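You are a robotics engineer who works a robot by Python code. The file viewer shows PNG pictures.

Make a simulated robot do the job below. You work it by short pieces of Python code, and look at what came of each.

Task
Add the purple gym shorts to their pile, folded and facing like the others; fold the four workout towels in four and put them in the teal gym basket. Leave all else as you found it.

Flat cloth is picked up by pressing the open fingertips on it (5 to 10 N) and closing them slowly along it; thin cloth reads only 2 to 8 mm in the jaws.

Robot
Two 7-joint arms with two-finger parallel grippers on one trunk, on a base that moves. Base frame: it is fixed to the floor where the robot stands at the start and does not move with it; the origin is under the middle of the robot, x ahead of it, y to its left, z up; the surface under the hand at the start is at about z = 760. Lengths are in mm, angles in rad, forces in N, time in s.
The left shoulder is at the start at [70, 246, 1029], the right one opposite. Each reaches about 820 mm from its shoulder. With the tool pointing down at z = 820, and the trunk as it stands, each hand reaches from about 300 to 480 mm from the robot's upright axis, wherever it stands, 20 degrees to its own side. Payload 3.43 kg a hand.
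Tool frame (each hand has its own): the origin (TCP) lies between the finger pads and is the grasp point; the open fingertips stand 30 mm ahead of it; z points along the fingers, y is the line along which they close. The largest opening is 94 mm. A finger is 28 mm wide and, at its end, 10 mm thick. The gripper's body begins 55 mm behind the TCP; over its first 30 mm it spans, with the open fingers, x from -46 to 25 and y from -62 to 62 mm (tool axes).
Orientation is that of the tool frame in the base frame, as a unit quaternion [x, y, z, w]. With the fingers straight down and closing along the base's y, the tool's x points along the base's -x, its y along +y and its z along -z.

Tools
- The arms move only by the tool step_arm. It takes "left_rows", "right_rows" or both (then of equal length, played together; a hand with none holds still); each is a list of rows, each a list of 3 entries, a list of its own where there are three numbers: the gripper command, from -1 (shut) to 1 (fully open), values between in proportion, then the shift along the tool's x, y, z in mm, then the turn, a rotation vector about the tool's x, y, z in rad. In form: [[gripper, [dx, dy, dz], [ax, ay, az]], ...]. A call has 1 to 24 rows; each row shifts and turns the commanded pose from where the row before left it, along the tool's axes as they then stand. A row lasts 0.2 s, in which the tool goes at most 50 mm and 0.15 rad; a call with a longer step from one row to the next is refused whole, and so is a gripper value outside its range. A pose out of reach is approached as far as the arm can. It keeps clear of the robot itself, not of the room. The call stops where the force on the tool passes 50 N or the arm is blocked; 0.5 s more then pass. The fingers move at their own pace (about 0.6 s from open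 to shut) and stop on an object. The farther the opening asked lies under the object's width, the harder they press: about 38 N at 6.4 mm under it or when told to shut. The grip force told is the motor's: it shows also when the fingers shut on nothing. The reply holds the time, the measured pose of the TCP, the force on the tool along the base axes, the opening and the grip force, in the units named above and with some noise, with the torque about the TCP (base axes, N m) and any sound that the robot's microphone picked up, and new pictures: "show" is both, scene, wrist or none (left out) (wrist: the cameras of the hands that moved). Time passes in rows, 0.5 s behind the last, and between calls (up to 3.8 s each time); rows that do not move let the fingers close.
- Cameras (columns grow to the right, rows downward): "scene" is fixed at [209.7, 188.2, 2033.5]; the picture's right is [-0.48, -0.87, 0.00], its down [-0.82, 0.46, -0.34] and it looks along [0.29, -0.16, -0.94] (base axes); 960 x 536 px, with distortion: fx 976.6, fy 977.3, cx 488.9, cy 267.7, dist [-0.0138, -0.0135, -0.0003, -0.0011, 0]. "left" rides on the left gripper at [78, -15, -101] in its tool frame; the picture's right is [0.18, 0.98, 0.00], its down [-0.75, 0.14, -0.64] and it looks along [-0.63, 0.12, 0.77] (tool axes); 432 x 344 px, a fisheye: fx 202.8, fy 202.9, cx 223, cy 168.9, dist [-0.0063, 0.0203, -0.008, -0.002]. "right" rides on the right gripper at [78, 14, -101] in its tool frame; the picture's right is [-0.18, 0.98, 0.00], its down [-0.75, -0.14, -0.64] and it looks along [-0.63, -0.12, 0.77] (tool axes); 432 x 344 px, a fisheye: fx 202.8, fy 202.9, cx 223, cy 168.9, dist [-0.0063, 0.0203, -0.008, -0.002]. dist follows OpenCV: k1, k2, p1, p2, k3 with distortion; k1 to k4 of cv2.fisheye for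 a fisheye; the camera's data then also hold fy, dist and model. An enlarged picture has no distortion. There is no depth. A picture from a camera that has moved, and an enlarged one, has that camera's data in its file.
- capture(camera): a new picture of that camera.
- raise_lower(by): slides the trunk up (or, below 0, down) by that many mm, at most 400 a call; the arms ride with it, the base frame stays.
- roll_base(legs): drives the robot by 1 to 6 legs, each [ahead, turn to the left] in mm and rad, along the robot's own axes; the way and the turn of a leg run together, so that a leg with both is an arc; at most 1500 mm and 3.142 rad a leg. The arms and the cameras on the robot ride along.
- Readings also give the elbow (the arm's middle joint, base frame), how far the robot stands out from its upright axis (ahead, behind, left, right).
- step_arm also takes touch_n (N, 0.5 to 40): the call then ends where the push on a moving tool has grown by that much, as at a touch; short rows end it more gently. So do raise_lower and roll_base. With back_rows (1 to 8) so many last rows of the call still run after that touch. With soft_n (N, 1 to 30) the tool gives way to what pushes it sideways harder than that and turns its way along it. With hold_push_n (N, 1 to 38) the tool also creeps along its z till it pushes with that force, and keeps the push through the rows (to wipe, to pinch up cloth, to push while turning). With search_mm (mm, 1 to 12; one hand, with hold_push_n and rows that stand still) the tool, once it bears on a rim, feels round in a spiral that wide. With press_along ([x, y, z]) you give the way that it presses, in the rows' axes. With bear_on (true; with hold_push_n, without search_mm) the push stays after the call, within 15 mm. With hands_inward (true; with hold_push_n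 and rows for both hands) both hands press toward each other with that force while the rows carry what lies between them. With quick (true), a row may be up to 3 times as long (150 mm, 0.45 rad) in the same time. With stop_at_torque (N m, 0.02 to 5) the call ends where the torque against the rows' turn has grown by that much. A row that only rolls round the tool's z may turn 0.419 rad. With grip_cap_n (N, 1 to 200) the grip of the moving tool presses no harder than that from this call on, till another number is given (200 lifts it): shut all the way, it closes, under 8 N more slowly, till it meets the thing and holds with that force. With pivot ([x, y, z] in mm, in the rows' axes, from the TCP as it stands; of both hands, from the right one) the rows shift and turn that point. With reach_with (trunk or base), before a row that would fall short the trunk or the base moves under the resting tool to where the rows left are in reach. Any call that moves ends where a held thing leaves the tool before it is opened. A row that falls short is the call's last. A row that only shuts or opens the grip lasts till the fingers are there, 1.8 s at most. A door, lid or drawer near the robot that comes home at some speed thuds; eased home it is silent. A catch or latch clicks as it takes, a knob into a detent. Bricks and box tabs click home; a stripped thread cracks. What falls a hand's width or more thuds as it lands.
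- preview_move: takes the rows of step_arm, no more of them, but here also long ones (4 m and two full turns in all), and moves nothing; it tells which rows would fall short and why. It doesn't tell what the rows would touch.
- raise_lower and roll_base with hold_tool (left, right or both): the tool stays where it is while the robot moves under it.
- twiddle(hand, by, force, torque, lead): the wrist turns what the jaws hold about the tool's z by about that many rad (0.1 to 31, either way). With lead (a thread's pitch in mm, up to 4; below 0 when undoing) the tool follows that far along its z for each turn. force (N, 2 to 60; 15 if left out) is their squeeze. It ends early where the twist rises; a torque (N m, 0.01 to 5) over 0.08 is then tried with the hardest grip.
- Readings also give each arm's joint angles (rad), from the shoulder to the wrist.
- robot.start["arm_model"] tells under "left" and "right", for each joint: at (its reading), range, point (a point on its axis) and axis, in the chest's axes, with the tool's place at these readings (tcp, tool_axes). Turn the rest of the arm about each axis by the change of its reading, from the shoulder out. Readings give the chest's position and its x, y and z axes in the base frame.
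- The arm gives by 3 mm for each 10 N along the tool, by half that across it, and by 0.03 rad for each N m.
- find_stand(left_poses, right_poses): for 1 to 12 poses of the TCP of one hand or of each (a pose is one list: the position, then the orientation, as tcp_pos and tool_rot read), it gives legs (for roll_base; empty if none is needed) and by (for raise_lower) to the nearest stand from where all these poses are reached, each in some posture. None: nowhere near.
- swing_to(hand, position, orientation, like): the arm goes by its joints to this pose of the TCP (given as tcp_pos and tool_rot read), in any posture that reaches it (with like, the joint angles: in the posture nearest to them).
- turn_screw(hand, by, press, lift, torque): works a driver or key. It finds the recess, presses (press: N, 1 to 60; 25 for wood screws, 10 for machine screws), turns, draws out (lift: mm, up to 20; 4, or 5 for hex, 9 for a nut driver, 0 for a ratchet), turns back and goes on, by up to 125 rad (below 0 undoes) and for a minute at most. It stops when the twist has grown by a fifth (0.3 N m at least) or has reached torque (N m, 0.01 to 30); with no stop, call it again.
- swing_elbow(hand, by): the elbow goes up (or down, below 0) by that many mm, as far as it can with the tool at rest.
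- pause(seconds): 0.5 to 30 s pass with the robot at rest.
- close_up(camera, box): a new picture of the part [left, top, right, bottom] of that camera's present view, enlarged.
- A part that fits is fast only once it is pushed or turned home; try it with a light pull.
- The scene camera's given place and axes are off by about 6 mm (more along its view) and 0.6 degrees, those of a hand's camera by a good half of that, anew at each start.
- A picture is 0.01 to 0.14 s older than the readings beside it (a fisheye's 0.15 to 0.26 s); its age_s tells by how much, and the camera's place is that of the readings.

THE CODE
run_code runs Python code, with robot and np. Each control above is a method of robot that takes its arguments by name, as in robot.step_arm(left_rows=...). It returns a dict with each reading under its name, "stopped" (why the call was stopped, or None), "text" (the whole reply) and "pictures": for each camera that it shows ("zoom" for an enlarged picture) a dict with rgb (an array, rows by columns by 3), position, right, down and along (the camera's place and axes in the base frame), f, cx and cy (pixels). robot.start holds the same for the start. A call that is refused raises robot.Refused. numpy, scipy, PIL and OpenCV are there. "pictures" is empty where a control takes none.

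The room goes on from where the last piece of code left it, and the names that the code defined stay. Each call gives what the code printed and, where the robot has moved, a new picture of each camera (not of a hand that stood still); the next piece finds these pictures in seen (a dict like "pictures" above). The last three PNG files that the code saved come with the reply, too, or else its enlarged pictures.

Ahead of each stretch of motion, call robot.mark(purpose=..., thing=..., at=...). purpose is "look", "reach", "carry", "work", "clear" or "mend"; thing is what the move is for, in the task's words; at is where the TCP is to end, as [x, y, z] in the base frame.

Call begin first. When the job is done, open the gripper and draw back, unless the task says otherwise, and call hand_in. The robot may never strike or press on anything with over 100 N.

Request:
begin()

```text
The code runs in /workdir/runs/start0.
t: 0.0
left_tcp_pos: [380.3, 334.7, 937.1]
left_tool_rot: [0.0, 1.0, 0.0, 0.0]
left_contact_force: [0.0, 0.0, 0.0]
left_wrist_torque: [0.0, 0.0, 0.0]
left_gripper_width: 94.0
left_gripper_force: 0.0
left_joint angles: [2.96, -0.332, -0.435, 2.204, 0.77, -1.124, -0.372]
left_elbow: [147.0, 164.0, 1298.0]
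right_tcp_pos: [358.1, -15.0, 969.8]
right_tool_rot: [0.0, 1.0, 0.0, 0.0]
right_contact_force: [0.0, 0.0, 0.0]
right_wrist_torque: [0.0, 0.0, 0.0]
right_gripper_width: 94.0
right_gripper_force: 0.1
right_joint angles: [2.625, 0.284, 1.007, 1.988, -0.246, -1.381, 1.585]
right_elbow: [225.0, -303.0, 1269.0]
trunk travel left (down, up): [-609.0, 231.0]
robot x, y, heading: [-1.6, 2.8, 0.001]
stands out: [430.0, 270.0, 400.0, 370.0]
chest position: [0.1, 0.0, 1029.1]
chest axes: [[1.0, 0.0, -0.0001], [0.0, 1.0, 0.0], [0.0001, 0.0, 1.0]]
at 0 s; pictures: scene, right, left
```

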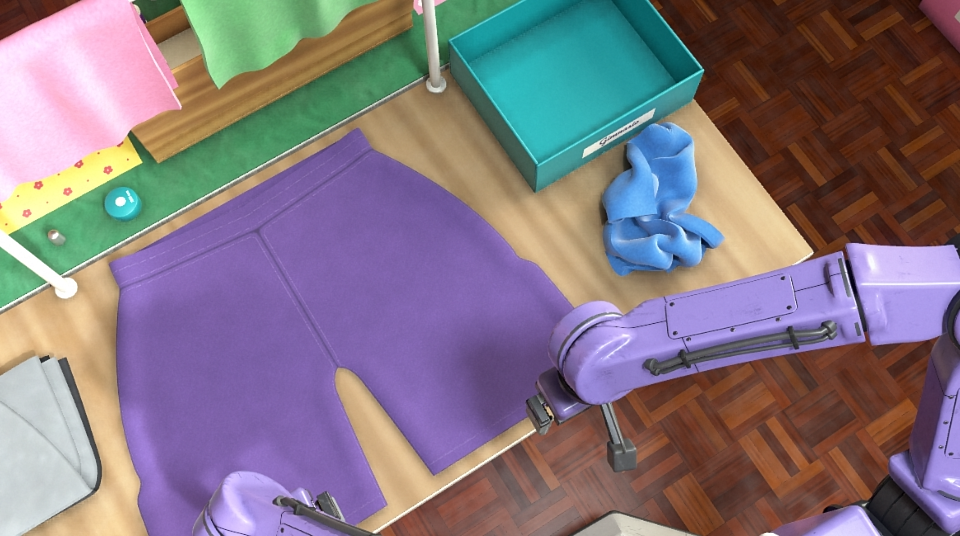

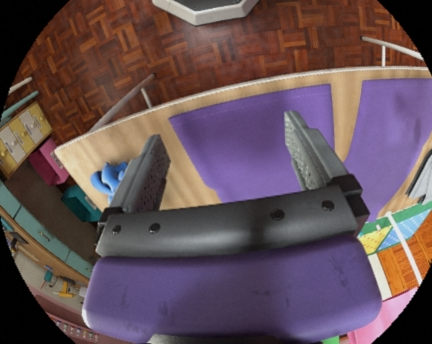

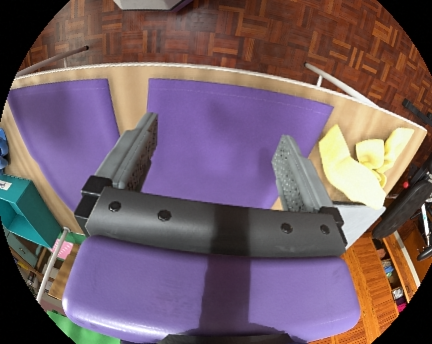

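```python
import numpy as np, cv2
from PIL import Image
print(robot.start.keys())
for k,v in robot.start['pictures'].items():
    print(k,{a:(b if a!='rgb' else b.shape) for a,b in v.items()})
print(robot.start['arm_model'])
print([m for m in dir(robot) if not m.startswith('_')])
r=robot.close_up(camera='scene',box=[0,300,240,536])
r=robot.close_up(camera='left',box=[300,90,432,260])
r=robot.close_up(camera='scene',box=[0,0,480,268])
```

```text
dict_keys(['stopped', 'text', 't', 'left_tcp_pos', 'left_tool_rot', 'left_contact_force', 'left_wrist_torque', 'left_gripper_width', 'left_gripper_force', 'left_joint angles', 'left_elbow', 'right_tcp_pos', 'right_tool_rot', 'right_contact_force', 'right_wrist_torque', 'right_gripper_width', 'right_gripper_force', 'right_joint angles', 'right_elbow', 'trunk travel left (down, up)', 'robot x, y, heading', 'stands out', 'chest position', 'chest axes', 'pictures', 'arm_model'])
scene {'position': array([ 209.7,  188.2, 2033.5]), 'right': array([-0.4848, -0.8746,  0.    ]), 'down': array([-0.824 ,  0.4568, -0.3352]), 'along': array([ 0.2932, -0.1625, -0.9421]), 'f': 976.6, 'cx': 488.9, 'cy': 267.7, 'fy': 977.3, 'dist': array([-0.0138, -0.0135, -0.0003, -0.0011,  0.    ]), 'model': 'radial', 'age_s': 0.085, 'rgb': (536, 960, 3)}
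right {'position': array([ 2.8040e+02, -7.0000e-01,  1.0707e+03]), 'right': array([ 0.1842,  0.9829, -0.0014]), 'down': array([ 0.7533, -0.1403,  0.6426]), 'along': array([ 0.6314, -0.1194, -0.7663]), 'f': 202.8, 'cx': 223.0, 'cy': 168.9, 'fy': 202.9, 'dist': array([-0.0063,  0.0203, -0.008 , -0.002 ]), 'model': 'fisheye', 'age_s': 0.228, 'rgb': (344, 432, 3)}
left {'position': array([ 302.6,  320.7, 1038.1]), 'right': array([-0.184 ,  0.9829, -0.0018]), 'down': array([0.7532, 0.1422, 0.6422]), 'along': array([ 0.6315,  0.1168, -0.7665]), 'f': 202.8, 'cx': 223.0, 'cy': 168.9, 'fy': 202.9, 'dist': array([-0.0063,  0.0203, -0.008 , -0.002 ]), 'model': 'fisheye', 'age_s': 0.218, 'rgb': (344, 432, 3)}
{'left': {'at': [2.9599, -0.33126, -0.43406, 2.20453, 0.76934, -1.12382, -0.37228], 'range': [[-1.15192, 2.96706], [-0.40143, 2.56563], [-2.56563, 2.56563], [0.03491, 2.51327], [-2.86234, 2.86234], [-2.86234, 2.86234], [-3.00197, 3.00197]], 'point': [[69.9, 177.1, 0.1], [69.9, 246.3, 0.1], [84.7, 218.0, 80.9], [146.5, 163.9, 268.5], [235.0, 218.0, 228.7], [380.0, 334.7, 98.1], [380.1, 334.7, 43.1]], 'axis': [[0.0, -1.0, 0.0], [-0.9836, 0.0, 0.1806], [-0.1708, 0.3253, -0.9301], [-0.3604, 0.8579, 0.3663], [-0.6378, -0.5131, 0.5743], [0.3152, -0.8063, 0.5005], [-0.0003, 0.0003, 1.0]], 'slides': [False, False, False, False, False, False, False], 'tcp': [380.1, 334.7, -91.9], 'tool_axes': [[-1.0, -0.0004, -0.0003], [-0.0004, 1.0, -0.0003], [0.0003, -0.0003, -1.0]]}, 'right': {'at': [2.6241, 0.28379, 1.0074, 1.9881, -0.24627, -1.3809, 1.58493], 'range': [[-1.15192, 2.96706], [-0.40143, 2.56563], [-2.56563, 2.56563], [0.03491, 2.51327], [-2.86234, 2.86234], [-2.86234, 2.86234], [-3.00197, 3.00197]], 'point': [[69.9, -177.1, 0.1], [69.9, -246.3, 0.1], [111.1, -270.6, 72.5], [224.6, -303.3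, 239.9], [280.7, -209.6, 219.9], [357.8, -15.0, 130.9], [357.8, -15.0, 75.9]], 'axis': [[0.0, -1.0, 0.0], [0.8691, 0.0, -0.4946], [0.4748, -0.28, 0.8344], [-0.6608, 0.5128, 0.5481], [0.339, 0.8554, -0.3916], [0.8658, 0.0126, -0.5002], [0.0, 0.0001, -1.0]], 'slides': [False, False, False, False, False, False, False], 'tcp': [357.8, -15.0, -59.1], 'tool_axes': [[-1.0, -0.0004, 0.0], [-0.0004, 1.0, 0.0001], [0.0, 0.0001, -1.0]]}}
['Refused', 'start']
at 0 s; pictures: 002_zoom.png, 003_zoom.png, 004_zoom.png
```

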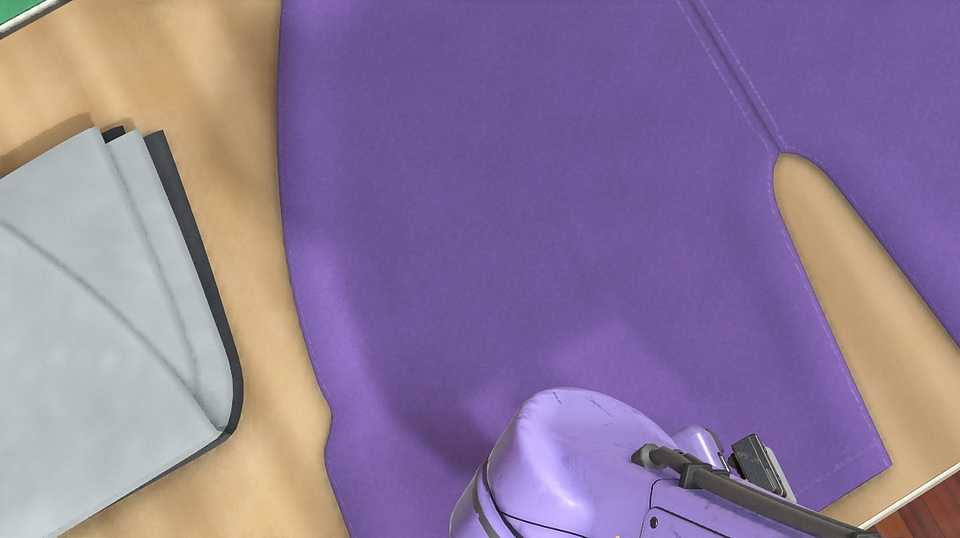

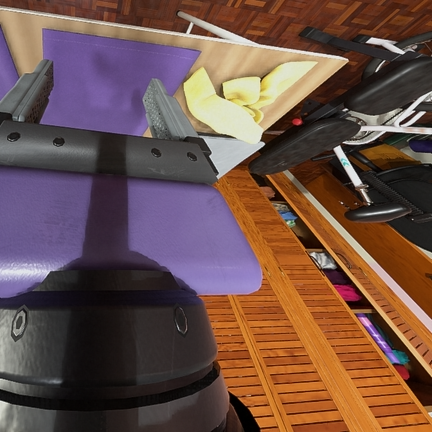

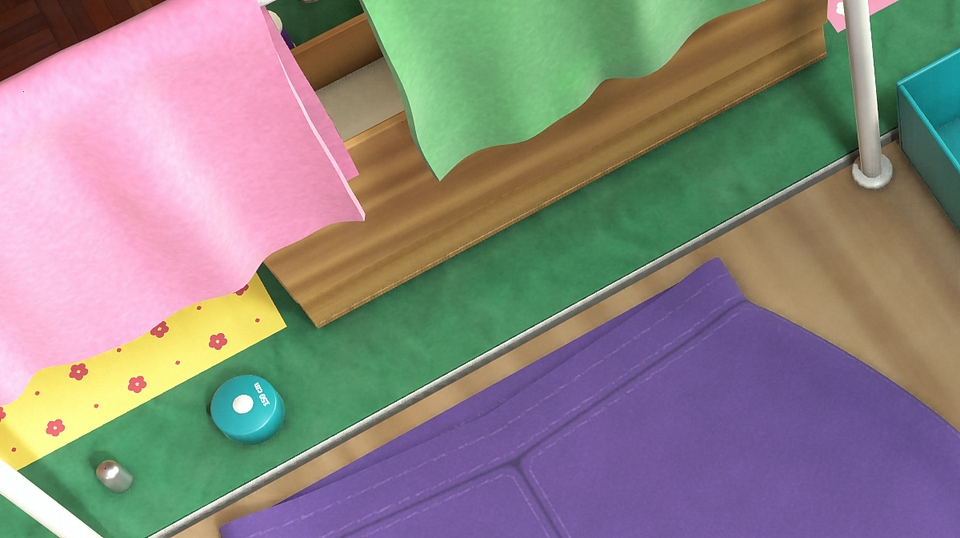

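```python
from scipy.spatial.transform import Rotation as Rot
def camR(c): return np.stack([c['right'],c['down'],c['along']],1)
def proj(c,P):
    P=np.asarray(P,float); sh=P.shape[:-1]
    q=(P.reshape(-1,3)-c['position'])@camR(c)
    fy=c.get('fy',c['f']); m=c.get('model',None); d=c.get('dist',None)
    if m=='fisheye':
        r=np.hypot(q[:,0],q[:,1]); th=np.arctan2(r,q[:,2])
        td=th*(1+d[0]*th**2+d[1]*th**4+d[2]*th**6+d[3]*th**8)
        s=td/np.maximum(r,1e-9); x=q[:,0]*s; y=q[:,1]*s
        x[th>1.45]=1e3
    else:
        x=q[:,0]/q[:,2]; y=q[:,1]/q[:,2]
        if d is not None and m is not None:
            r2=x*x+y*y; k=1+d[0]*r2+d[1]*r2**2+d[4]*r2**3
            x,y=x*k+2*d[2]*x*y+d[3]*(r2+2*x*x), y*k+d[2]*(r2+2*y*y)+2*d[3]*x*y
            x[r2>1.5]=1e3
        x[q[:,2]<=0]=1e3
    return np.stack([c['cx']+c['f']*x,c['cy']+fy*y],1).reshape(*sh,2)
def ray(c,uv):
    uv=np.asarray(uv,float).reshape(-1,1,2); fy=c.get('fy',c['f'])
    K=np.array([[c['f'],0,c['cx']],[0,fy,c['cy']],[0,0,1]]); m=c.get('model',None)
    if m=='fisheye':
        x=(uv[:,0,0]-c['cx'])/c['f']; y=(uv[:,0,1]-c['cy'])/fy; td=np.hypot(x,y); d=c['dist']; th=td.copy()
        for _ in range(30): th=td/(1+d[0]*th**2+d[1]*th**4+d[2]*th**6+d[3]*th**8)
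        s=np.sin(th)/np.maximum(td,1e-9); v=np.stack([x*s,y*s,np.cos(th)],1)
    else:
        n=cv2.undistortPoints(uv,K,np.array(c['dist']) if m else None)[:,0]
        v=np.c_[n,np.ones(len(n))]
    v=v@camR(c).T
    return v/np.linalg.norm(v,axis=1,keepdims=True)
def unp(c,uv,z=760):
    v=ray(c,uv); t=(z-c['position'][2])/v[:,2]
    return c['position']+v*t[:,None]
def tri(lst):
    A=np.zeros((3,3)); b=np.zeros(3); rs=[]
    for c,uv in lst:
        v=ray(c,uv)[0]; M=np.eye(3)-np.outer(v,v); A+=M; b+=M@c['position']; rs.append((M,c['position']))
    p=np.linalg.solve(A,b)
    return p.round(1),[round(float(np.linalg.norm(M@(p-o))),1) for M,o in rs]
def topmap(c,z=760,xr=(200,950),yr=(-550,1000),s=0.8,name=None,grid=100,marks=()):
    H=int((xr[1]-xr[0])*s); W=int((yr[1]-yr[0])*s)
    X=xr[1]-(np.arange(H)+.5)/s; Y=yr[1]-(np.arange(W)+.5)/s
    XX,YY=np.meshgrid(X,Y,indexing='ij')
    uv=proj(c,np.stack([XX,YY,np.full_like(XX,z)],-1)).astype(np.float32)
    im=cv2.remap(np.ascontiguousarray(c['rgb']),uv[...,0],uv[...,1],cv2.INTER_CUBIC)
    if grid:
        ov=im.copy()
        for x in range(int(np.ceil(xr[0]/grid))*grid,int(xr[1]),grid):
            r=int((xr[1]-x)*s); cv2.line(ov,(0,r),(W,r),(255,255,255),1); cv2.putText(im,str(x),(2,r-2),0,.4,(255,255,0),1);cv2.putText(ov,str(x),(2,r-2),0,.4,(255,255,0),1)
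        for y in range(int(np.ceil(yr[0]/grid))*grid,int(yr[1]),grid):
            q=int((yr[1]-y)*s); cv2.line(ov,(q,0),(q,H),(255,255,255),1); cv2.putText(im,str(y),(q+2,12),0,.4,(255,255,0),1);cv2.putText(ov,str(y),(q+2,12),0,.4,(255,255,0),1)
        im=cv2.addWeighted(im,.7,ov,.3,0)
    for m in marks: cv2.circle(im,(int((yr[1]-m[1])*s),int((xr[1]-m[0])*s)),4,(255,0,0),1)
    if name: Image.fromarray(im).save(name)
    return im
P0=robot.start['pictures']
topmap(P0['scene'],name='a.png',xr=(150,1150));topmap(P0['left'],name='b.png');topmap(P0['right'],name='c.png')
```

```text
at 0 s; pictures: a.png, b.png, c.png
```

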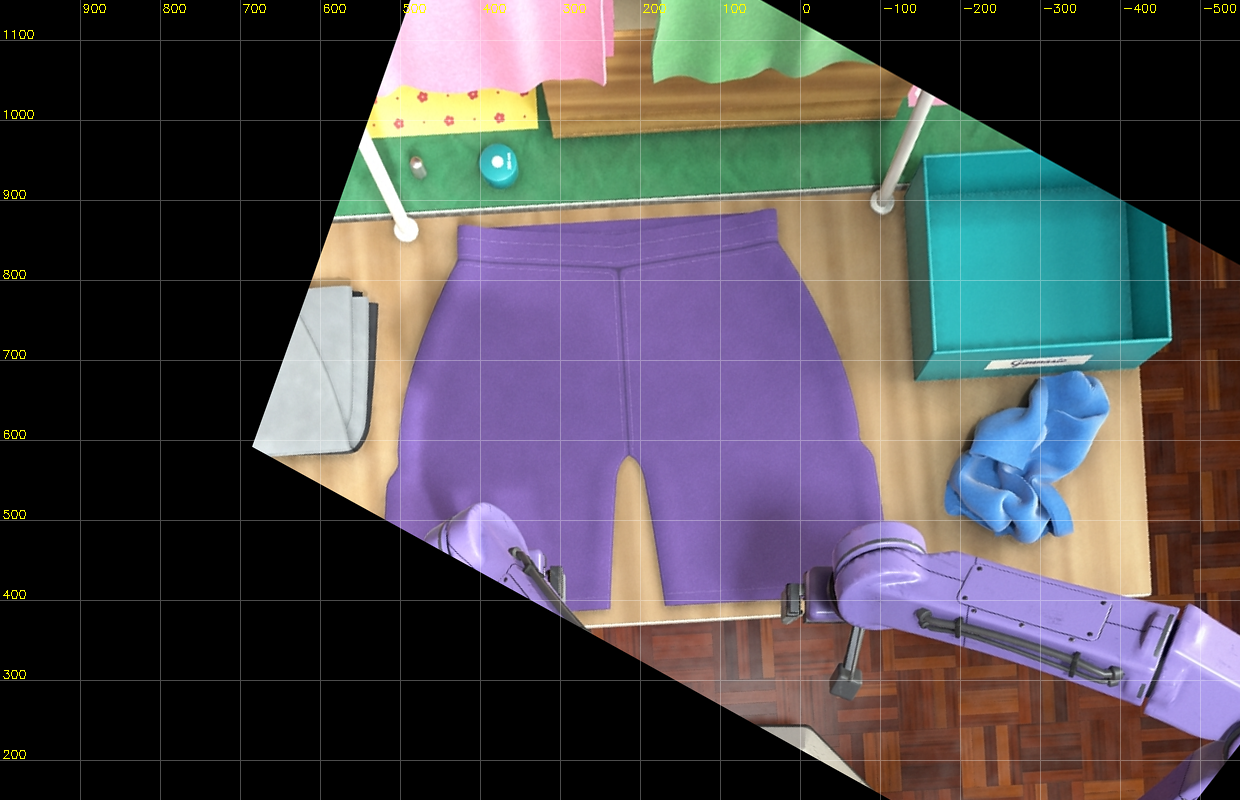

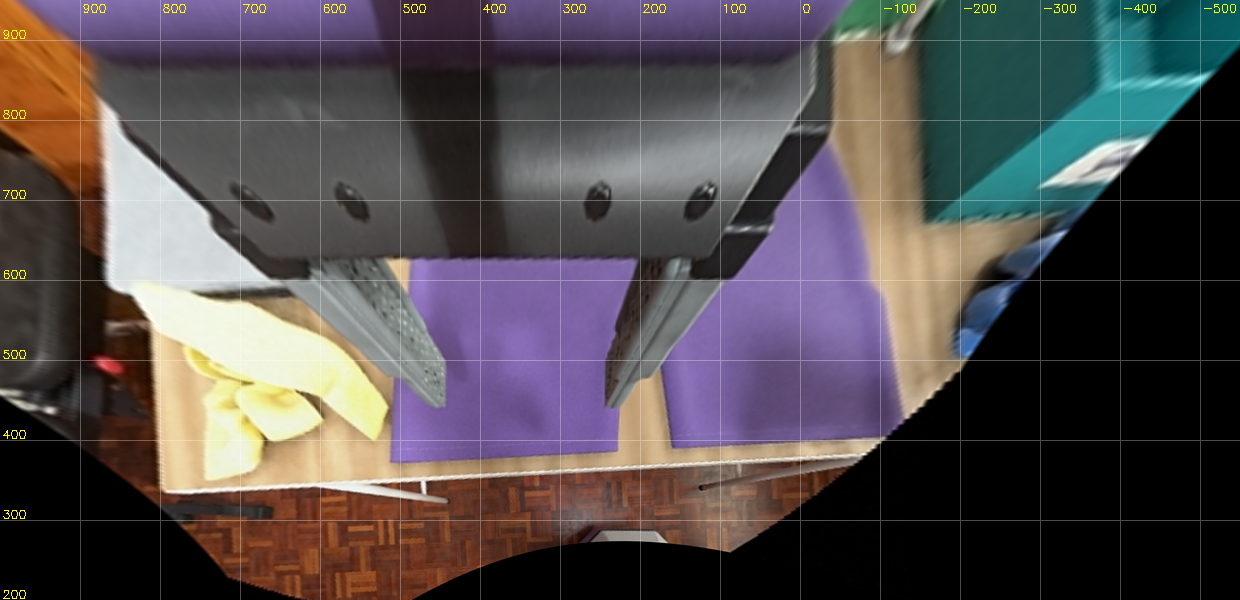

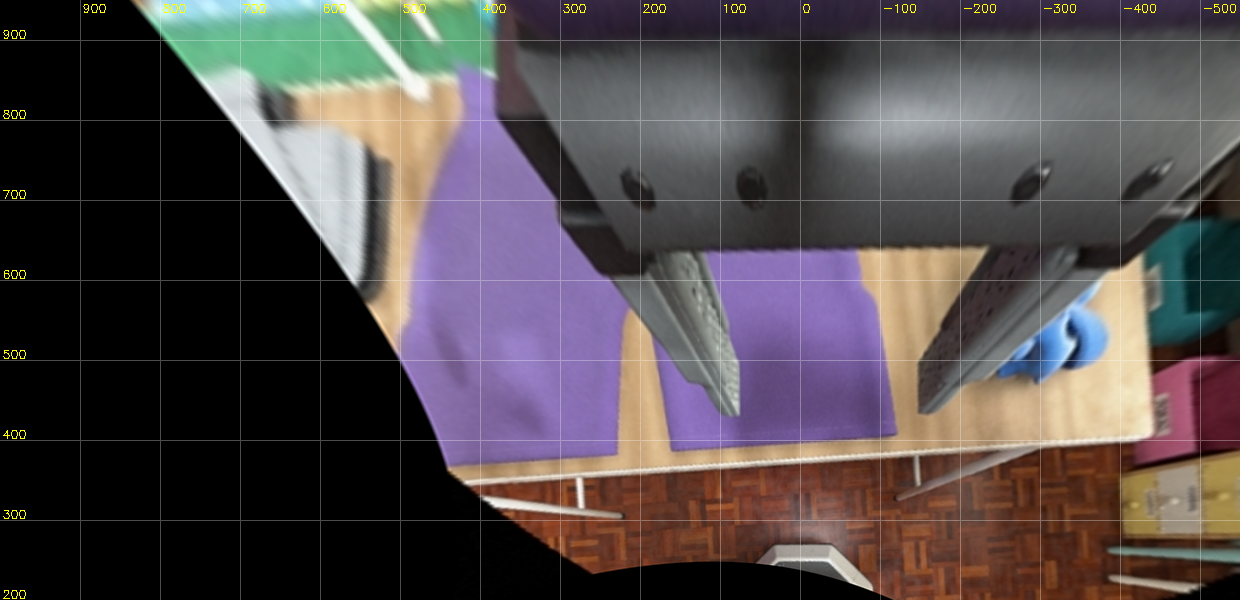

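```python
r=robot.close_up(camera='scene',box=[0,340,130,536]); z1=r['pictures']['zoom']; print({a:(b if a!='rgb' else b.shape) for a,b in z1.items()})
r=robot.close_up(camera='left',box=[325,165,405,245]); z2=r['pictures']['zoom'];print({a:(b if a!='rgb' else b.shape) for a,b in z2.items()})
r=robot.close_up(camera='right',box=[380,140,432,220]); z3=r['pictures']['zoom']
```

```text
{'position': array([ 209.7,  188.2, 2033.5]), 'right': array([-0.4848, -0.8746,  0.    ]), 'down': array([-0.824 ,  0.4568, -0.3352]), 'along': array([ 0.2932, -0.1625, -0.9421]), 'f': 2663.2, 'cx': 1350.6, 'cy': -197.5, 'age_s': 0.085, 'rgb': (538, 960, 3)}
{'position': array([ 302.6,  320.7, 1038.1]), 'right': array([-0.184 ,  0.9829, -0.0018]), 'down': array([0.7532, 0.1422, 0.6422]), 'along': array([ 0.6315,  0.1168, -0.7665]), 'f': 545.0, 'cx': -300.3, 'cy': 70.1, 'age_s': 0.218, 'rgb': (432, 432, 3)}
at 0 s; pictures: 005_zoom.png, 006_zoom.png, 007_zoom.png
```

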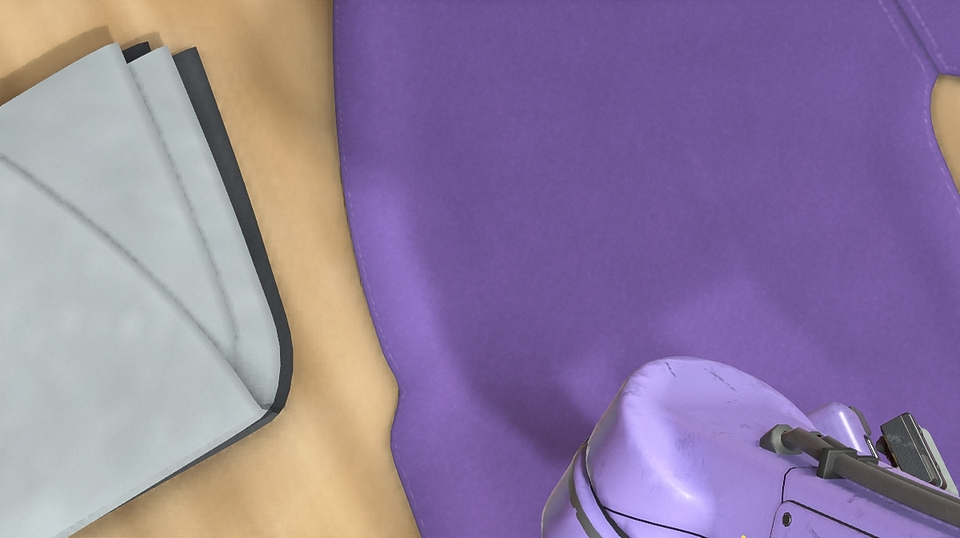

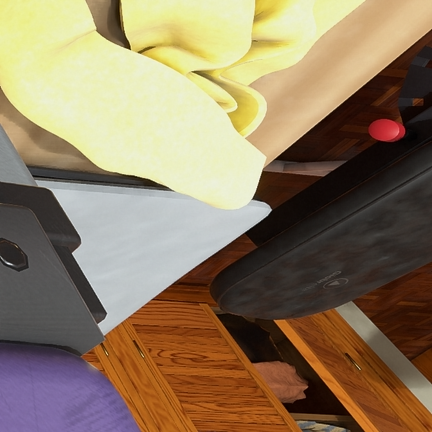

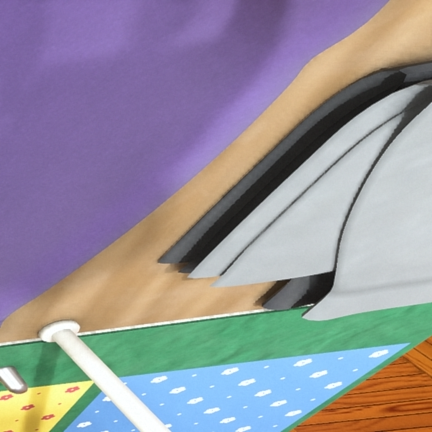

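```python
r=robot.close_up(camera='scene',box=[430,0,830,290]); z4=r['pictures']['zoom']
r=robot.close_up(camera='right',box=[0,90,140,260]); z5=r['pictures']['zoom']
r=robot.close_up(camera='right',box=[340,190,432,344]); z6=r['pictures']['zoom']
```

```text
at 0 s; pictures: 008_zoom.png, 009_zoom.png, 010_zoom.png
```

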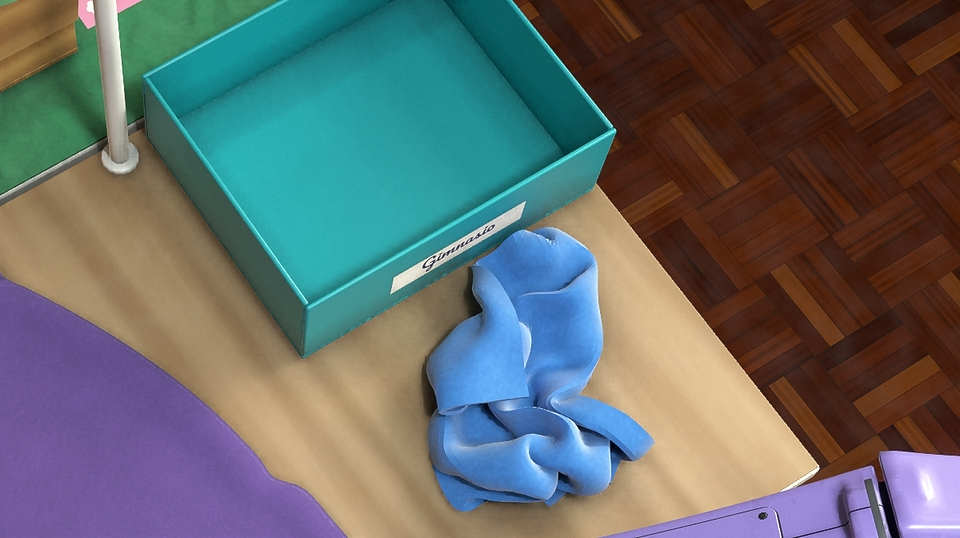

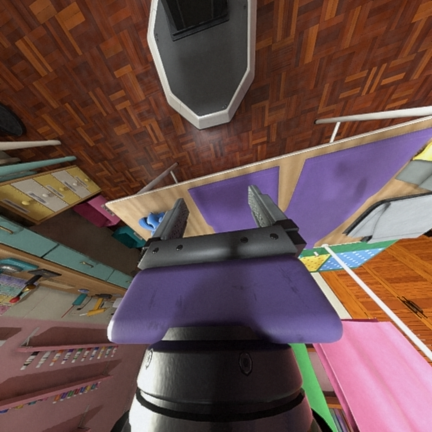

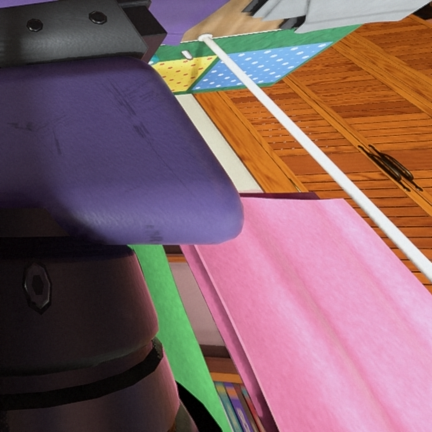

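```python
import time
S=P0['scene']
pA=unp(S,[(66,289)],762)[0]; pB=unp(S,[(436,85)],762)[0]; print(pA,pB)
def unp_plane(c,uv,p0,n):
    v=ray(c,uv); t=((np.array(p0)-c['position'])@n)/(v@n); return c['position']+v*t[:,None]
d=(pA-pB); d/=np.linalg.norm(d); n=np.array([d[1],-d[0],0]); print(d,n,np.degrees(np.arctan2(n[1],n[0])))
print(unp_plane(S,[(0,42),(98,0),(132,2),(182,109),(177,88),(219,89),(181,0),(0,200),(378,0)],pA,n).round())
r=robot.close_up(camera='right',box=[100,0,330,150]); z7=r['pictures']['zoom']
r=robot.close_up(camera='left',box=[0,0,432,344]); z8=r['pictures']['zoom']
r=robot.close_up(camera='left',box=[0,200,140,344]); z9=r['pictures']['zoom']
for z in (z5,z7,z8,z9): print(z['f'],z['cx'],z['cy'])
```

```text
[859.8062927  492.01982265 762.        ] [ 894.34544238 -101.78310165  762.        ]
[-0.05806787  0.99831264  0.        ] [0.99831264 0.05806787 0.        ] 3.3289163156255452
[[ 868.  343. 1251.]
 [ 874.  247. 1243.]
 [ 876.  220. 1219.]
 [ 875.  232. 1015.]
 [ 875.  225. 1057.]
 [ 878.  183. 1016.]
 [ 878.  177. 1188.]
 [ 862.  457. 1024.]
 [ 890.  -35. 1025.]]
100.7 215.8 215.8
243.7 236.6 389.7
100.7 215.8 215.8
218.1 467.6 -36.0
at 0 s; pictures: 011_zoom.png, 012_zoom.png, 013_zoom.png
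```

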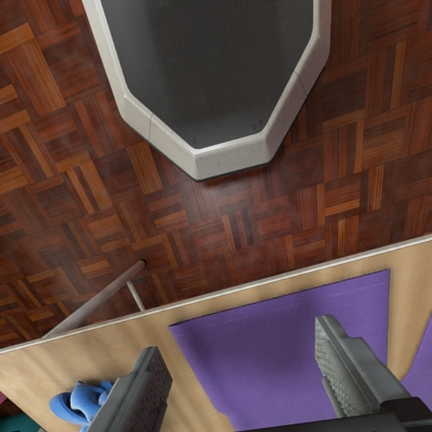

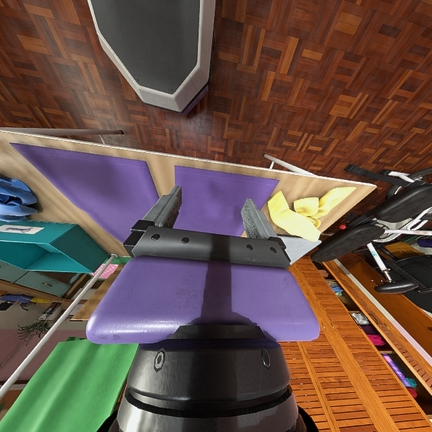

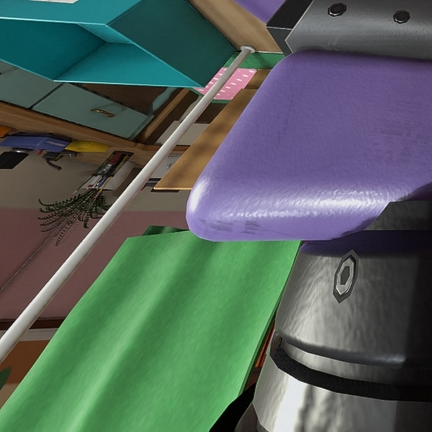

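```python
for z in (0,30,150,250): print(z,unp(z7,[(197,181),(272,161),(193,152),(262,133),(121,118),(329,50)],z).round().tolist())
print('leg foot',unp(z7,[(144,263)],0).round(), unp(z8,[(124,132),(265,156)],0).round())
print(tri([(z7,(144,263)),(z8,(124,132))]))
print(tri([(z7,(197,181)),(z8,(143,105))]),tri([(z7,(272,161)),(z8,(184,115))]))
down=[0,1,0,0]
for pos in ([500,300,790],[600,300,790],[700,300,790],[800,300,790],[860,420,790],[700,680,810],[400,500,790]):
    r=robot.find_stand(left_poses=[pos+down]); print(pos,r['text'])
```

```text
0 [[245.0, -130.0, 0.0], [242.0, 121.0, 0.0], [176.0, -122.0, 0.0], [174.0, 96.0, 0.0], [67.0, -311.0, 0.0], [56.0, 288.0, 0.0]]
30 [[246.0, -126.0, 30.0], [243.0, 117.0, 30.0], [179.0, -119.0, 30.0], [177.0, 94.0, 30.0], [73.0, -302.0, 30.0], [62.0, 280.0, 30.0]]
150 [[250.0, -112.0, 150.0], [248.0, 104.0, 150.0], [190.0, -105.0, 150.0], [189.0, 83.0, 150.0], [97.0, -267.0, 150.0], [87.0, 248.0, 150.0]]
250 [[253.0, -100.0, 250.0], [251.0, 92.0, 250.0], [200.0, -94.0, 250.0], [199.0, 74.0, 250.0], [117.0, -238.0, 250.0], [108.0, 221.0, 250.0]]
leg foot [[ 446. -410.    0.]] [[ 440. -396.    0.]
 [ 388.  784.    0.]]
(array([ 448.6, -424. ,  -39.1]), [3.0, 3.0])
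(array([ 258.8, -105.9,  201.1]), [7.3, 7.3]) (array([254.2, 105.2, 133.6]), [7.1, 7.1])
[500, 300, 790] legs: []
by: 0.0
[600, 300, 790] legs: [[75.0, 0.0]]
by: 0.0
[700, 300, 790] legs: [[150.0, 0.0]]
by: 0.0
[800, 300, 790] legs: [[0.0, 0.321], [237.2, 0.0], [0.0, -0.321]]
by: 0.0
[860, 420, 790] legs: [[0.0, 0.244], [309.2, 0.0], [0.0, -0.244]]
by: 0.0
[700, 680, 810] legs: [[0.0, 0.588], [270.4, 0.0], [0.0, -0.588]]
by: 0.0
[400, 500, 790] legs: []
by: 0.0
at 0 s; pictures: scene
```

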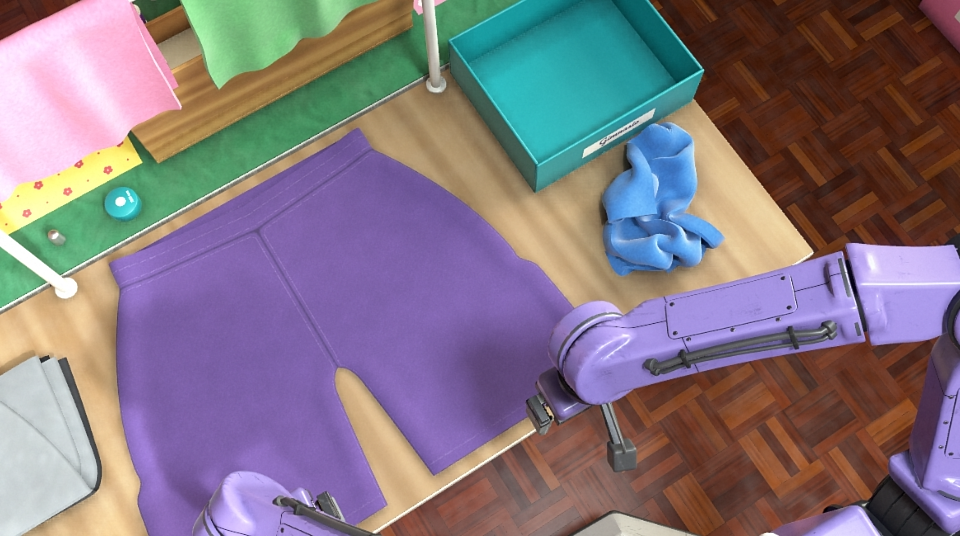

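```python
AM=robot.start['arm_model']
def fk(hand,q,full=False):
    m=AM[hand]; R=np.eye(3); t=np.zeros(3); pts=[]; axs=[]
    for i in range(7):
        a=np.array(m['axis'][i]); a=a/np.linalg.norm(a); p=np.array(m['point'][i])
        pts.append(R@p+t); axs.append(R@a)
        Ri=Rot.from_rotvec(a*(q[i]-m['at'][i])).as_matrix()
        t=R@(p-Ri@p)+t; R=R@Ri
    P=R@np.array(m['tcp'])+t; T=R@np.array(m['tool_axes']).T
    return (P,T,np.array(pts),np.array(axs)) if full else (P,T)
for h in ('left','right'):
    pts=np.array(AM[h]['point']); print(np.linalg.norm(pts[3]-pts[1]),np.linalg.norm(pts[5]-pts[3]))
    print(fk(h,np.zeros(7),True)[2].round(), fk(h,np.zeros(7))[0].round(), fk(h,np.zeros(7),True)[3].round(2))
print(unp(z5,[(173,38),(228,22),(168,20)],250).round())
ST=robot.start
def pose(h,st=None):
    st=st or ST
    return np.array(st[h+'_tcp_pos'],float),Rot.from_quat(st[h+'_tool_rot'])
for pos in ([560,300,790],[620,300,790],[660,300,790],[690,250,790]):
    p,R=pose('left'); dl=R.inv().apply(np.array(pos)-p)
    r=robot.preview_move(left_rows=[[1,list(map(float,dl)),[0,0,0]]]); print(pos,r['text'])
print(r.keys())
```

```text
291.02556588726014 335.75444896531155
[[  70.  177.    0.]
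 [  70.  246.    0.]
 [  70.  246.  -87.]
 [  40.  246. -289.]
 [  70.  246. -396.]
 [  70.  246. -624.]
 [  70.  246. -679.]] [  70.  246. -814.] [[ 0.   -1.    0.  ]
 [ 1.    0.    0.  ]
 [-0.    0.    1.  ]
 [ 0.    1.   -0.  ]
 [-0.    0.    1.  ]
 [-0.   -0.87  0.5 ]
 [-0.    0.    1.  ]]
291.00709613341047 335.7679704796156
[[  70. -177.    0.]
 [  70. -246.    0.]
 [  70. -246.  -87.]
 [  40. -246. -289.]
 [  70. -246. -396.]
 [  70. -246. -624.]
 [  70. -246. -679.]] [  70. -246. -814.] [[ 0.   -1.    0.  ]
 [-1.    0.   -0.  ]
 [ 0.    0.   -1.  ]
 [-0.    1.    0.  ]
 [ 0.    0.   -1.  ]
 [ 0.   -0.87 -0.5 ]
 [ 0.   -0.   -1.  ]]
[[ -55. -126.  250.]
 [ -46.  110.  250.]
 [ -95. -128.  250.]]
[560, 300, 790] every row is in reach
[620, 300, 790] every row is in reach
[660, 300, 790] every row is in reach
[690, 250, 790] every row is in reach
dict_keys(['stopped', 'text', 'every row is in reach', 'pictures'])
at 0 s; pictures: scene
```

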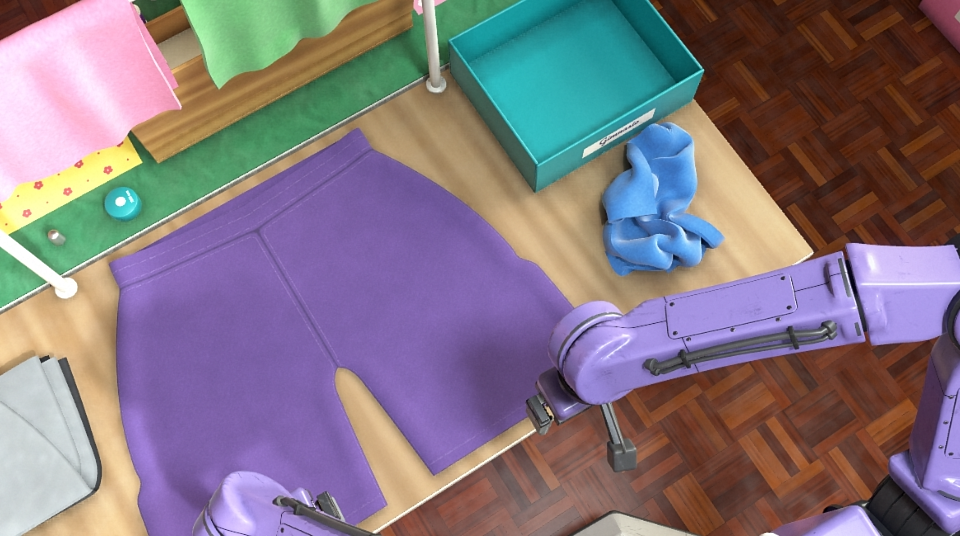

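```python
print('hemB',tri([(z1,(112,42)),(z3,(216,288))]))
print('hemA',tri([(z1,(165,46)),(z3,(188,277))]))
print('dark',tri([(z1,(195,47)),(z3,(158,262))]))
print('post',tri([(S,(66,289)),(z3,(60,329))]))
for z in (770,780,790): print(z,unp(z3,[(305,318),(216,288),(265,303)],z).round().tolist(),unp(z2,[(271,209),(100,337),(40,180)],z).round().tolist(),unp(z1,[(265,408),(112,42),(0,155),(50,537)],z).round().tolist())
r=robot.close_up(camera='right',box=[30,140,100,225])
r=robot.close_up(camera='left',box=[315,115,425,205]); zy=r['pictures']['zoom']
r=robot.close_up(camera='scene',box=[560,115,760,280]); zb=r['pictures']['zoom']
```

```text
hemB (array([784.1, 560.8, 770.5]), [3.6, 3.6])
hemA (array([773. , 540.3, 764.3]), [3.0, 3.0])
dark (array([772.6, 532.2, 747.6]), [3.1, 3.1])
post (array([864. , 497.3, 748.7]), [3.2, 3.2])
770 [[843.0, 666.0, 770.0], [781.0, 563.0, 770.0], [812.0, 617.0, 770.0]] [[582.0, 845.0, 770.0], [814.0, 858.0, 770.0], [583.0, 640.0, 770.0]] [[586.0, 558.0, 770.0], [787.0, 559.0, 770.0], [760.0, 626.0, 770.0], [579.0, 665.0, 770.0]]
780 [[824.0, 644.0, 780.0], [764.0, 544.0, 780.0], [794.0, 596.0, 780.0]] [[572.0, 826.0, 780.0], [795.0, 838.0, 780.0], [573.0, 628.0, 780.0]] [[583.0, 555.0, 780.0], [783.0, 556.0, 780.0], [756.0, 622.0, 780.0], [576.0, 661.0, 780.0]]
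790 [[805.0, 622.0, 790.0], [748.0, 525.0, 790.0], [776.0, 576.0, 790.0]] [[561.0, 806.0, 790.0], [776.0, 818.0, 790.0], [563.0, 616.0, 790.0]] [[580.0, 552.0, 790.0], [778.0, 553.0, 790.0], [752.0, 619.0, 790.0], [574.0, 658.0, 790.0]]
at 0 s; pictures: 027_zoom.png, 028_zoom.png, 029_zoom.png
```

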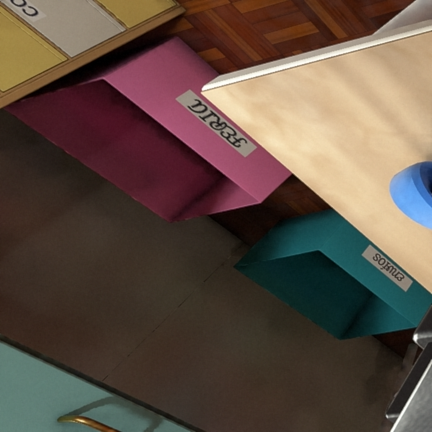

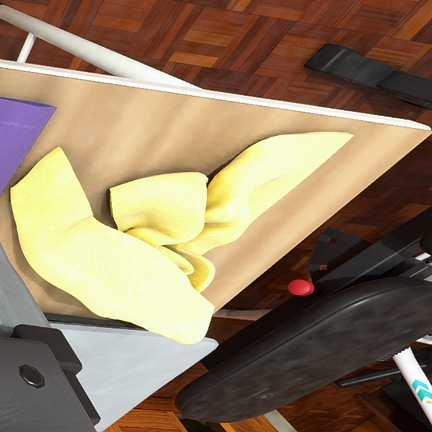

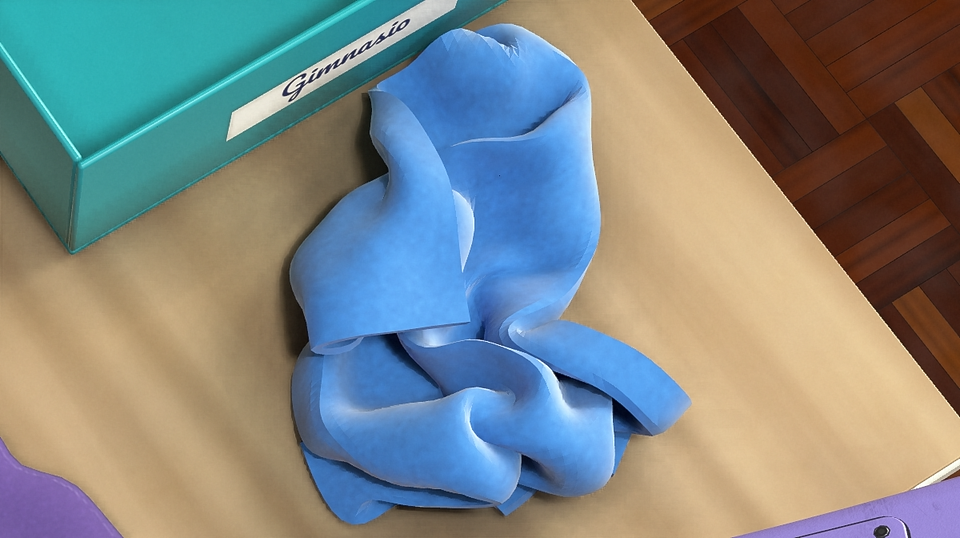

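```python
from scipy.spatial.transform import Slerp
DOWN=Rot.from_quat([0,1,0,0])
def ori(yaw=0,fwd=0,side=0,roll=0):
    # degrees; fwd: fingers lean to +x of the yawed frame; side: fingers lean to +y; roll about the fingers
    return Rot.from_euler('z',yaw,degrees=True)*Rot.from_euler('x',side,degrees=True)*Rot.from_euler('y',-fwd,degrees=True)*DOWN*Rot.from_euler('z',roll,degrees=True)
print(ori(0,30).apply([0,0,1]),ori(0,0,30).apply([0,0,1]))
def rows_from(p,R,seq):
    out=[]
    for (q,Q,g) in seq:
        q=np.array(q,float)
        out.append([float(g),[float(v) for v in R.inv().apply(q-p)],[float(v) for v in (R.inv()*Q).as_rotvec()]]); p,R=q,Q
    return out
def to_now(stand,p,R):
    # pose as seen from a supposed stand (x,y,heading deg,dz), put at the present stand
    x,y,h,dz=stand; b=ST['robot x, y, heading']
    T=Rot.from_euler('z',b[2]-np.radians(h))
    return T.apply(np.array(p,float)-[x,y,dz])+[b[0],b[1],0],T*R
def prev(stand=None,left=None,right=None):
    kw={}
    for h,s in (('left',left),('right',right)):
        if s:
            s=[(*(to_now(stand,w[0],w[1]) if stand else w[:2]),1) for w in s]
            kw[h+'_rows']=rows_from(*pose(h),s)
    return robot.preview_move(**kw)['text']
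for y in (-250,-100,0,100):
  for z in (790,950):
    print(y,z,prev(right=[([x,y,z],DOWN) for x in (350,300,260,230,200,170,140,110)]))
```

```text
[ 0.5        0.        -0.8660254] [ 0.         0.5       -0.8660254]
-250 790 right hand would fall short: row 2, 3, 4, 5, 6, 7, 8 (row 2: joint 4 at its end (1 is at the shoulder); short by 19.0 mm and 0.0 rad; no clear posture reaches the last pose from here; it does with the base -100.0 mm ahead and 0.0 to the left and the trunk moved by -300.0; with reach_with the robot looks for a place from which the rows are in reach)
-250 950 right hand would fall short: row 3, 4, 5, 6, 7, 8 (row 3: joint 4 at its end (1 is at the shoulder); short by 37.0 mm and 0.0 rad; no clear posture reaches the last pose from here; it does with the base 100.0 mm ahead and 0.0 to the left and the trunk moved by -150.0; with reach_with the robot looks for a place from which the rows are in reach)
-100 790 right hand would fall short: row 3, 4, 5, 6, 7, 8 (row 3: joint 4 at its end (1 is at the shoulder); short by 11.0 mm and 0.0 rad; the last pose is in reach with the trunk moved by 200.0 mm; with reach_with the robot looks for a place from which the rows are in reach)
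-100 950 right hand would fall short: row 4, 5, 6, 7, 8 (row 4: joint 4 at its end (1 is at the shoulder); short by 14.0 mm and 0.0 rad; the last pose is in reach with the trunk moved by -200.0 mm; with reach_with the robot looks for a place from which the rows are in reach)
0 790 right hand would fall short: row 4, 5, 6, 7, 8 (row 4: the arm would meet the robot's body; short by 9.0 mm and 0.0 rad; the last pose is in reach with the trunk moved by 200.0 mm; with reach_with the robot looks for a place from which the rows are in reach)
0 950 right hand would fall short: row 4, 5, 6, 7, 8 (row 4: the arm would meet the robot's body; short by 8.0 mm and 0.0 rad; no clear posture reaches the last pose from here; it does with the base -100.0 mm ahead and 0.0 to the left and the trunk moved by -150.0; with reach_with the robot looks for a place from which the rows are in reach)
100 790 right hand would fall short: row 4, 5, 6, 7, 8 (row 4: the arm would meet the robot's body; short by 9.0 mm and 0.0 rad; the last pose is in reach with the trunk moved by 200.0 mm; with reach_with the robot looks for a place from which the rows are in reach)
100 950 right hand would fall short: row 4, 5, 6, 7, 8 (row 4: the arm would meet the robot's body; short by 9.0 mm and 0.0 rad; no clear posture reaches the last pose from here; it does with the base -200.0 mm ahead and 0.0 to the left; with reach_with the robot looks for a place from which the rows are in reach)
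at 0 s; pictures: scene
```

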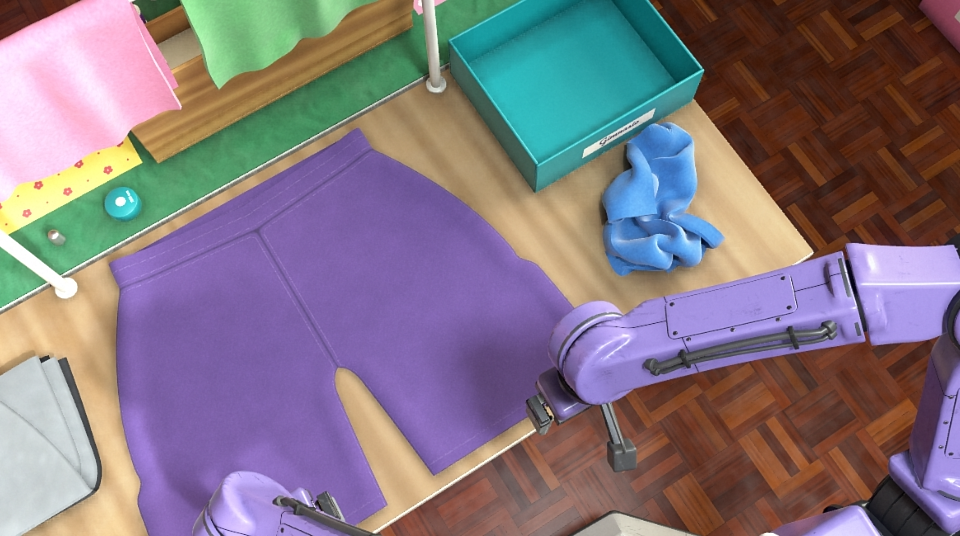

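```python
import re
def short(t):
    t=re.sub(r'; (no clear posture|the last pose is in reach|with reach_with).*','',t,flags=0); return t.replace('\n',' | ')
xs=(350,300,260,230,200,170,140,110,80,50,20,-10)
for z in (700,650,600,550,500,450):
    print(z,short(prev(right=[([x,0,z],DOWN) for x in xs])))
for z in (600,500):
  print(z,short(prev(right=[([350,-400,z],DOWN),([-100,-450,z],DOWN)]+[([-100,y,z],DOWN) for y in (-400,-350,-300,-260,-230,-200,-170,-140)])))
```

```text
700 right hand would fall short: row 6, 7, 8, 9, 10, 11, 12 (row 6: the arm would meet the robot's body; short by 12.0 mm and 0.0 rad
650 right hand would fall short: row 6, 7, 8, 9, 10, 11, 12 (row 6: the arm would meet the robot's body; short by 8.0 mm and 0.0 rad
600 right hand would fall short: row 11, 12 (row 11: the arm would meet the robot's body; short by 29.0 mm and 0.0 rad
550 right hand would fall short: row 11, 12 (row 11: the arm would meet the robot's body; short by 29.0 mm and 0.0 rad
500 right hand would fall short: row 11, 12 (row 11: the arm would meet the robot's body; short by 29.0 mm and 0.0 rad
450 right hand would fall short: row 11, 12 (row 11: the arm would meet the robot's body; short by 29.0 mm and 0.0 rad
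600 right hand would fall short: row 9, 10 (row 9: the arm would meet the robot's body; short by 11.0 mm and 0.0 rad
500 right hand would fall short: row 9, 10 (row 9: the arm would meet the robot's body; short by 11.0 mm and 0.0 rad
at 0 s; pictures: scene
```

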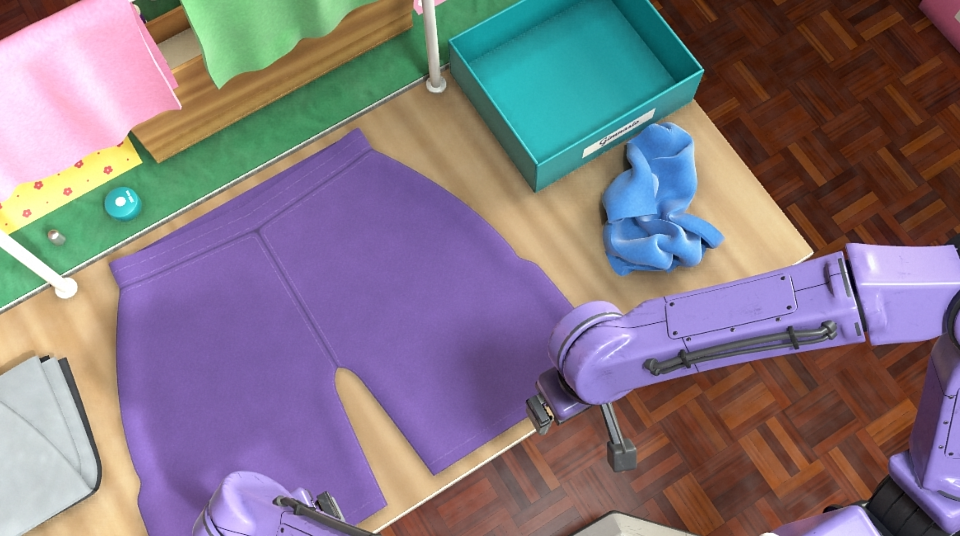

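```python
r=robot.close_up(camera='left',box=[130,60,345,180]); zl=r['pictures']['zoom']
r=robot.close_up(camera='scene',box=[90,110,600,536]); zs=r['pictures']['zoom']
def purple(im):
    hsv=cv2.cvtColor(im,cv2.COLOR_RGB2HSV); return ((hsv[...,0]>120)&(hsv[...,0]<145)&(hsv[...,1]>50)).astype(np.uint8)
TH=np.radians(3.1); U=np.array([np.cos(TH),np.sin(TH),0]); V=np.array([-np.sin(TH),np.cos(TH),0]); Zv=np.array([0,0,1.])
def outline(c,O,us,z=763):
    vs=np.arange(-400,400,1.)
    for u in us:
        P=O+u*U+vs[:,None]*V; P[:,2]=z
        uv=proj(c,P).astype(np.float32)
        im=cv2.remap(np.ascontiguousarray(c['rgb']),uv[None,:,0],uv[None,:,1],cv2.INTER_LINEAR)
        m=purple(im)[0]; e=np.nonzero(np.diff(m.astype(int)))[0]
        print(u,vs[e].tolist())
print(unp(S,[(340,367),(260,231),(109,263),(358,127),(387,505),(434,475)],763).round(1))
O=unp(S,[(340,367)],763)[0]
outline(S,O,[290,270,250,230,210,180,140,100,50,0,-30,-60,-100,-150,-180])
print('left cam');outline(P0['left'],O,[0,-30,-60,-100,-150,-180,-190,-195])
print('right cam');outline(P0['right'],O,[0,-30,-60,-100,-150,-180,-190,-195])
```

```text
[[578.5 210.7 763. ]
 [808.1 222.8 763. ]
 [866.1 425.8 763. ]
 [887.4  30.3 763. ]
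 [387.8 237.6 763. ]
 [392.2 167.7 763. ]]
290 [-197.0, 200.0]
270 [-197.0, 202.0]
250 [-201.0, 205.0]
230 [-213.0, 217.0]
210 [-224.0, 228.0]
180 [-238.0, 243.0]
140 [-256.0, 260.0]
100 [-269.0, 273.0]
50 [-281.0, 285.0]
0 [-289.0, -1.0, 6.0, 292.0]
-30 [-303.0, -16.0, 20.0, 307.0]
-60 [-307.0, -19.0, 24.0, 216.0, 217.0, 310.0]
-100 [-328.0, -24.0, 28.0, 199.0, 205.0, 243.0, 245.0, 251.0]
-150 [-29.0, 33.0, 90.0, 110.0, 113.0, 127.0, 171.0]
-180 [-244.0, -235.0, -213.0, -179.0, -32.0, 36.0, 92.0, 106.0, 123.0]
left cam
0 [-293.0, -107.0, 7.0, 269.0]
-30 [-308.0, -81.0, 19.0, 255.0]
-60 [-312.0, -55.0, 27.0, 239.0]
-100 [-316.0, -32.0, 37.0, 236.0, 280.0, 299.0]
-150 [-320.0, -37.0, 25.0, 304.0]
-180 [-326.0, -39.0, 28.0, 308.0]
-190 [-316.0, -40.0, 29.0, 307.0]
-195 []
right cam
0 [-287.0, -109.0, 8.0, 268.0]
-30 [-304.0, -118.0, 9.0, 280.0]
-60 [-307.0, -121.0, -34.0, -28.0, 14.0, 294.0]
-100 [-312.0, -131.0, -59.0, -32.0, 18.0, 275.0]
-150 [-317.0, -129.0, -104.0, -38.0, 23.0, 255.0]
-180 [-320.0, -41.0, 25.0, 245.0]
-190 [-318.0, -42.0, 26.0, 242.0]
-195 [-94.0, -45.0, 28.0, 241.0]
at 0 s; pictures: 048_zoom.png, 049_zoom.png
```

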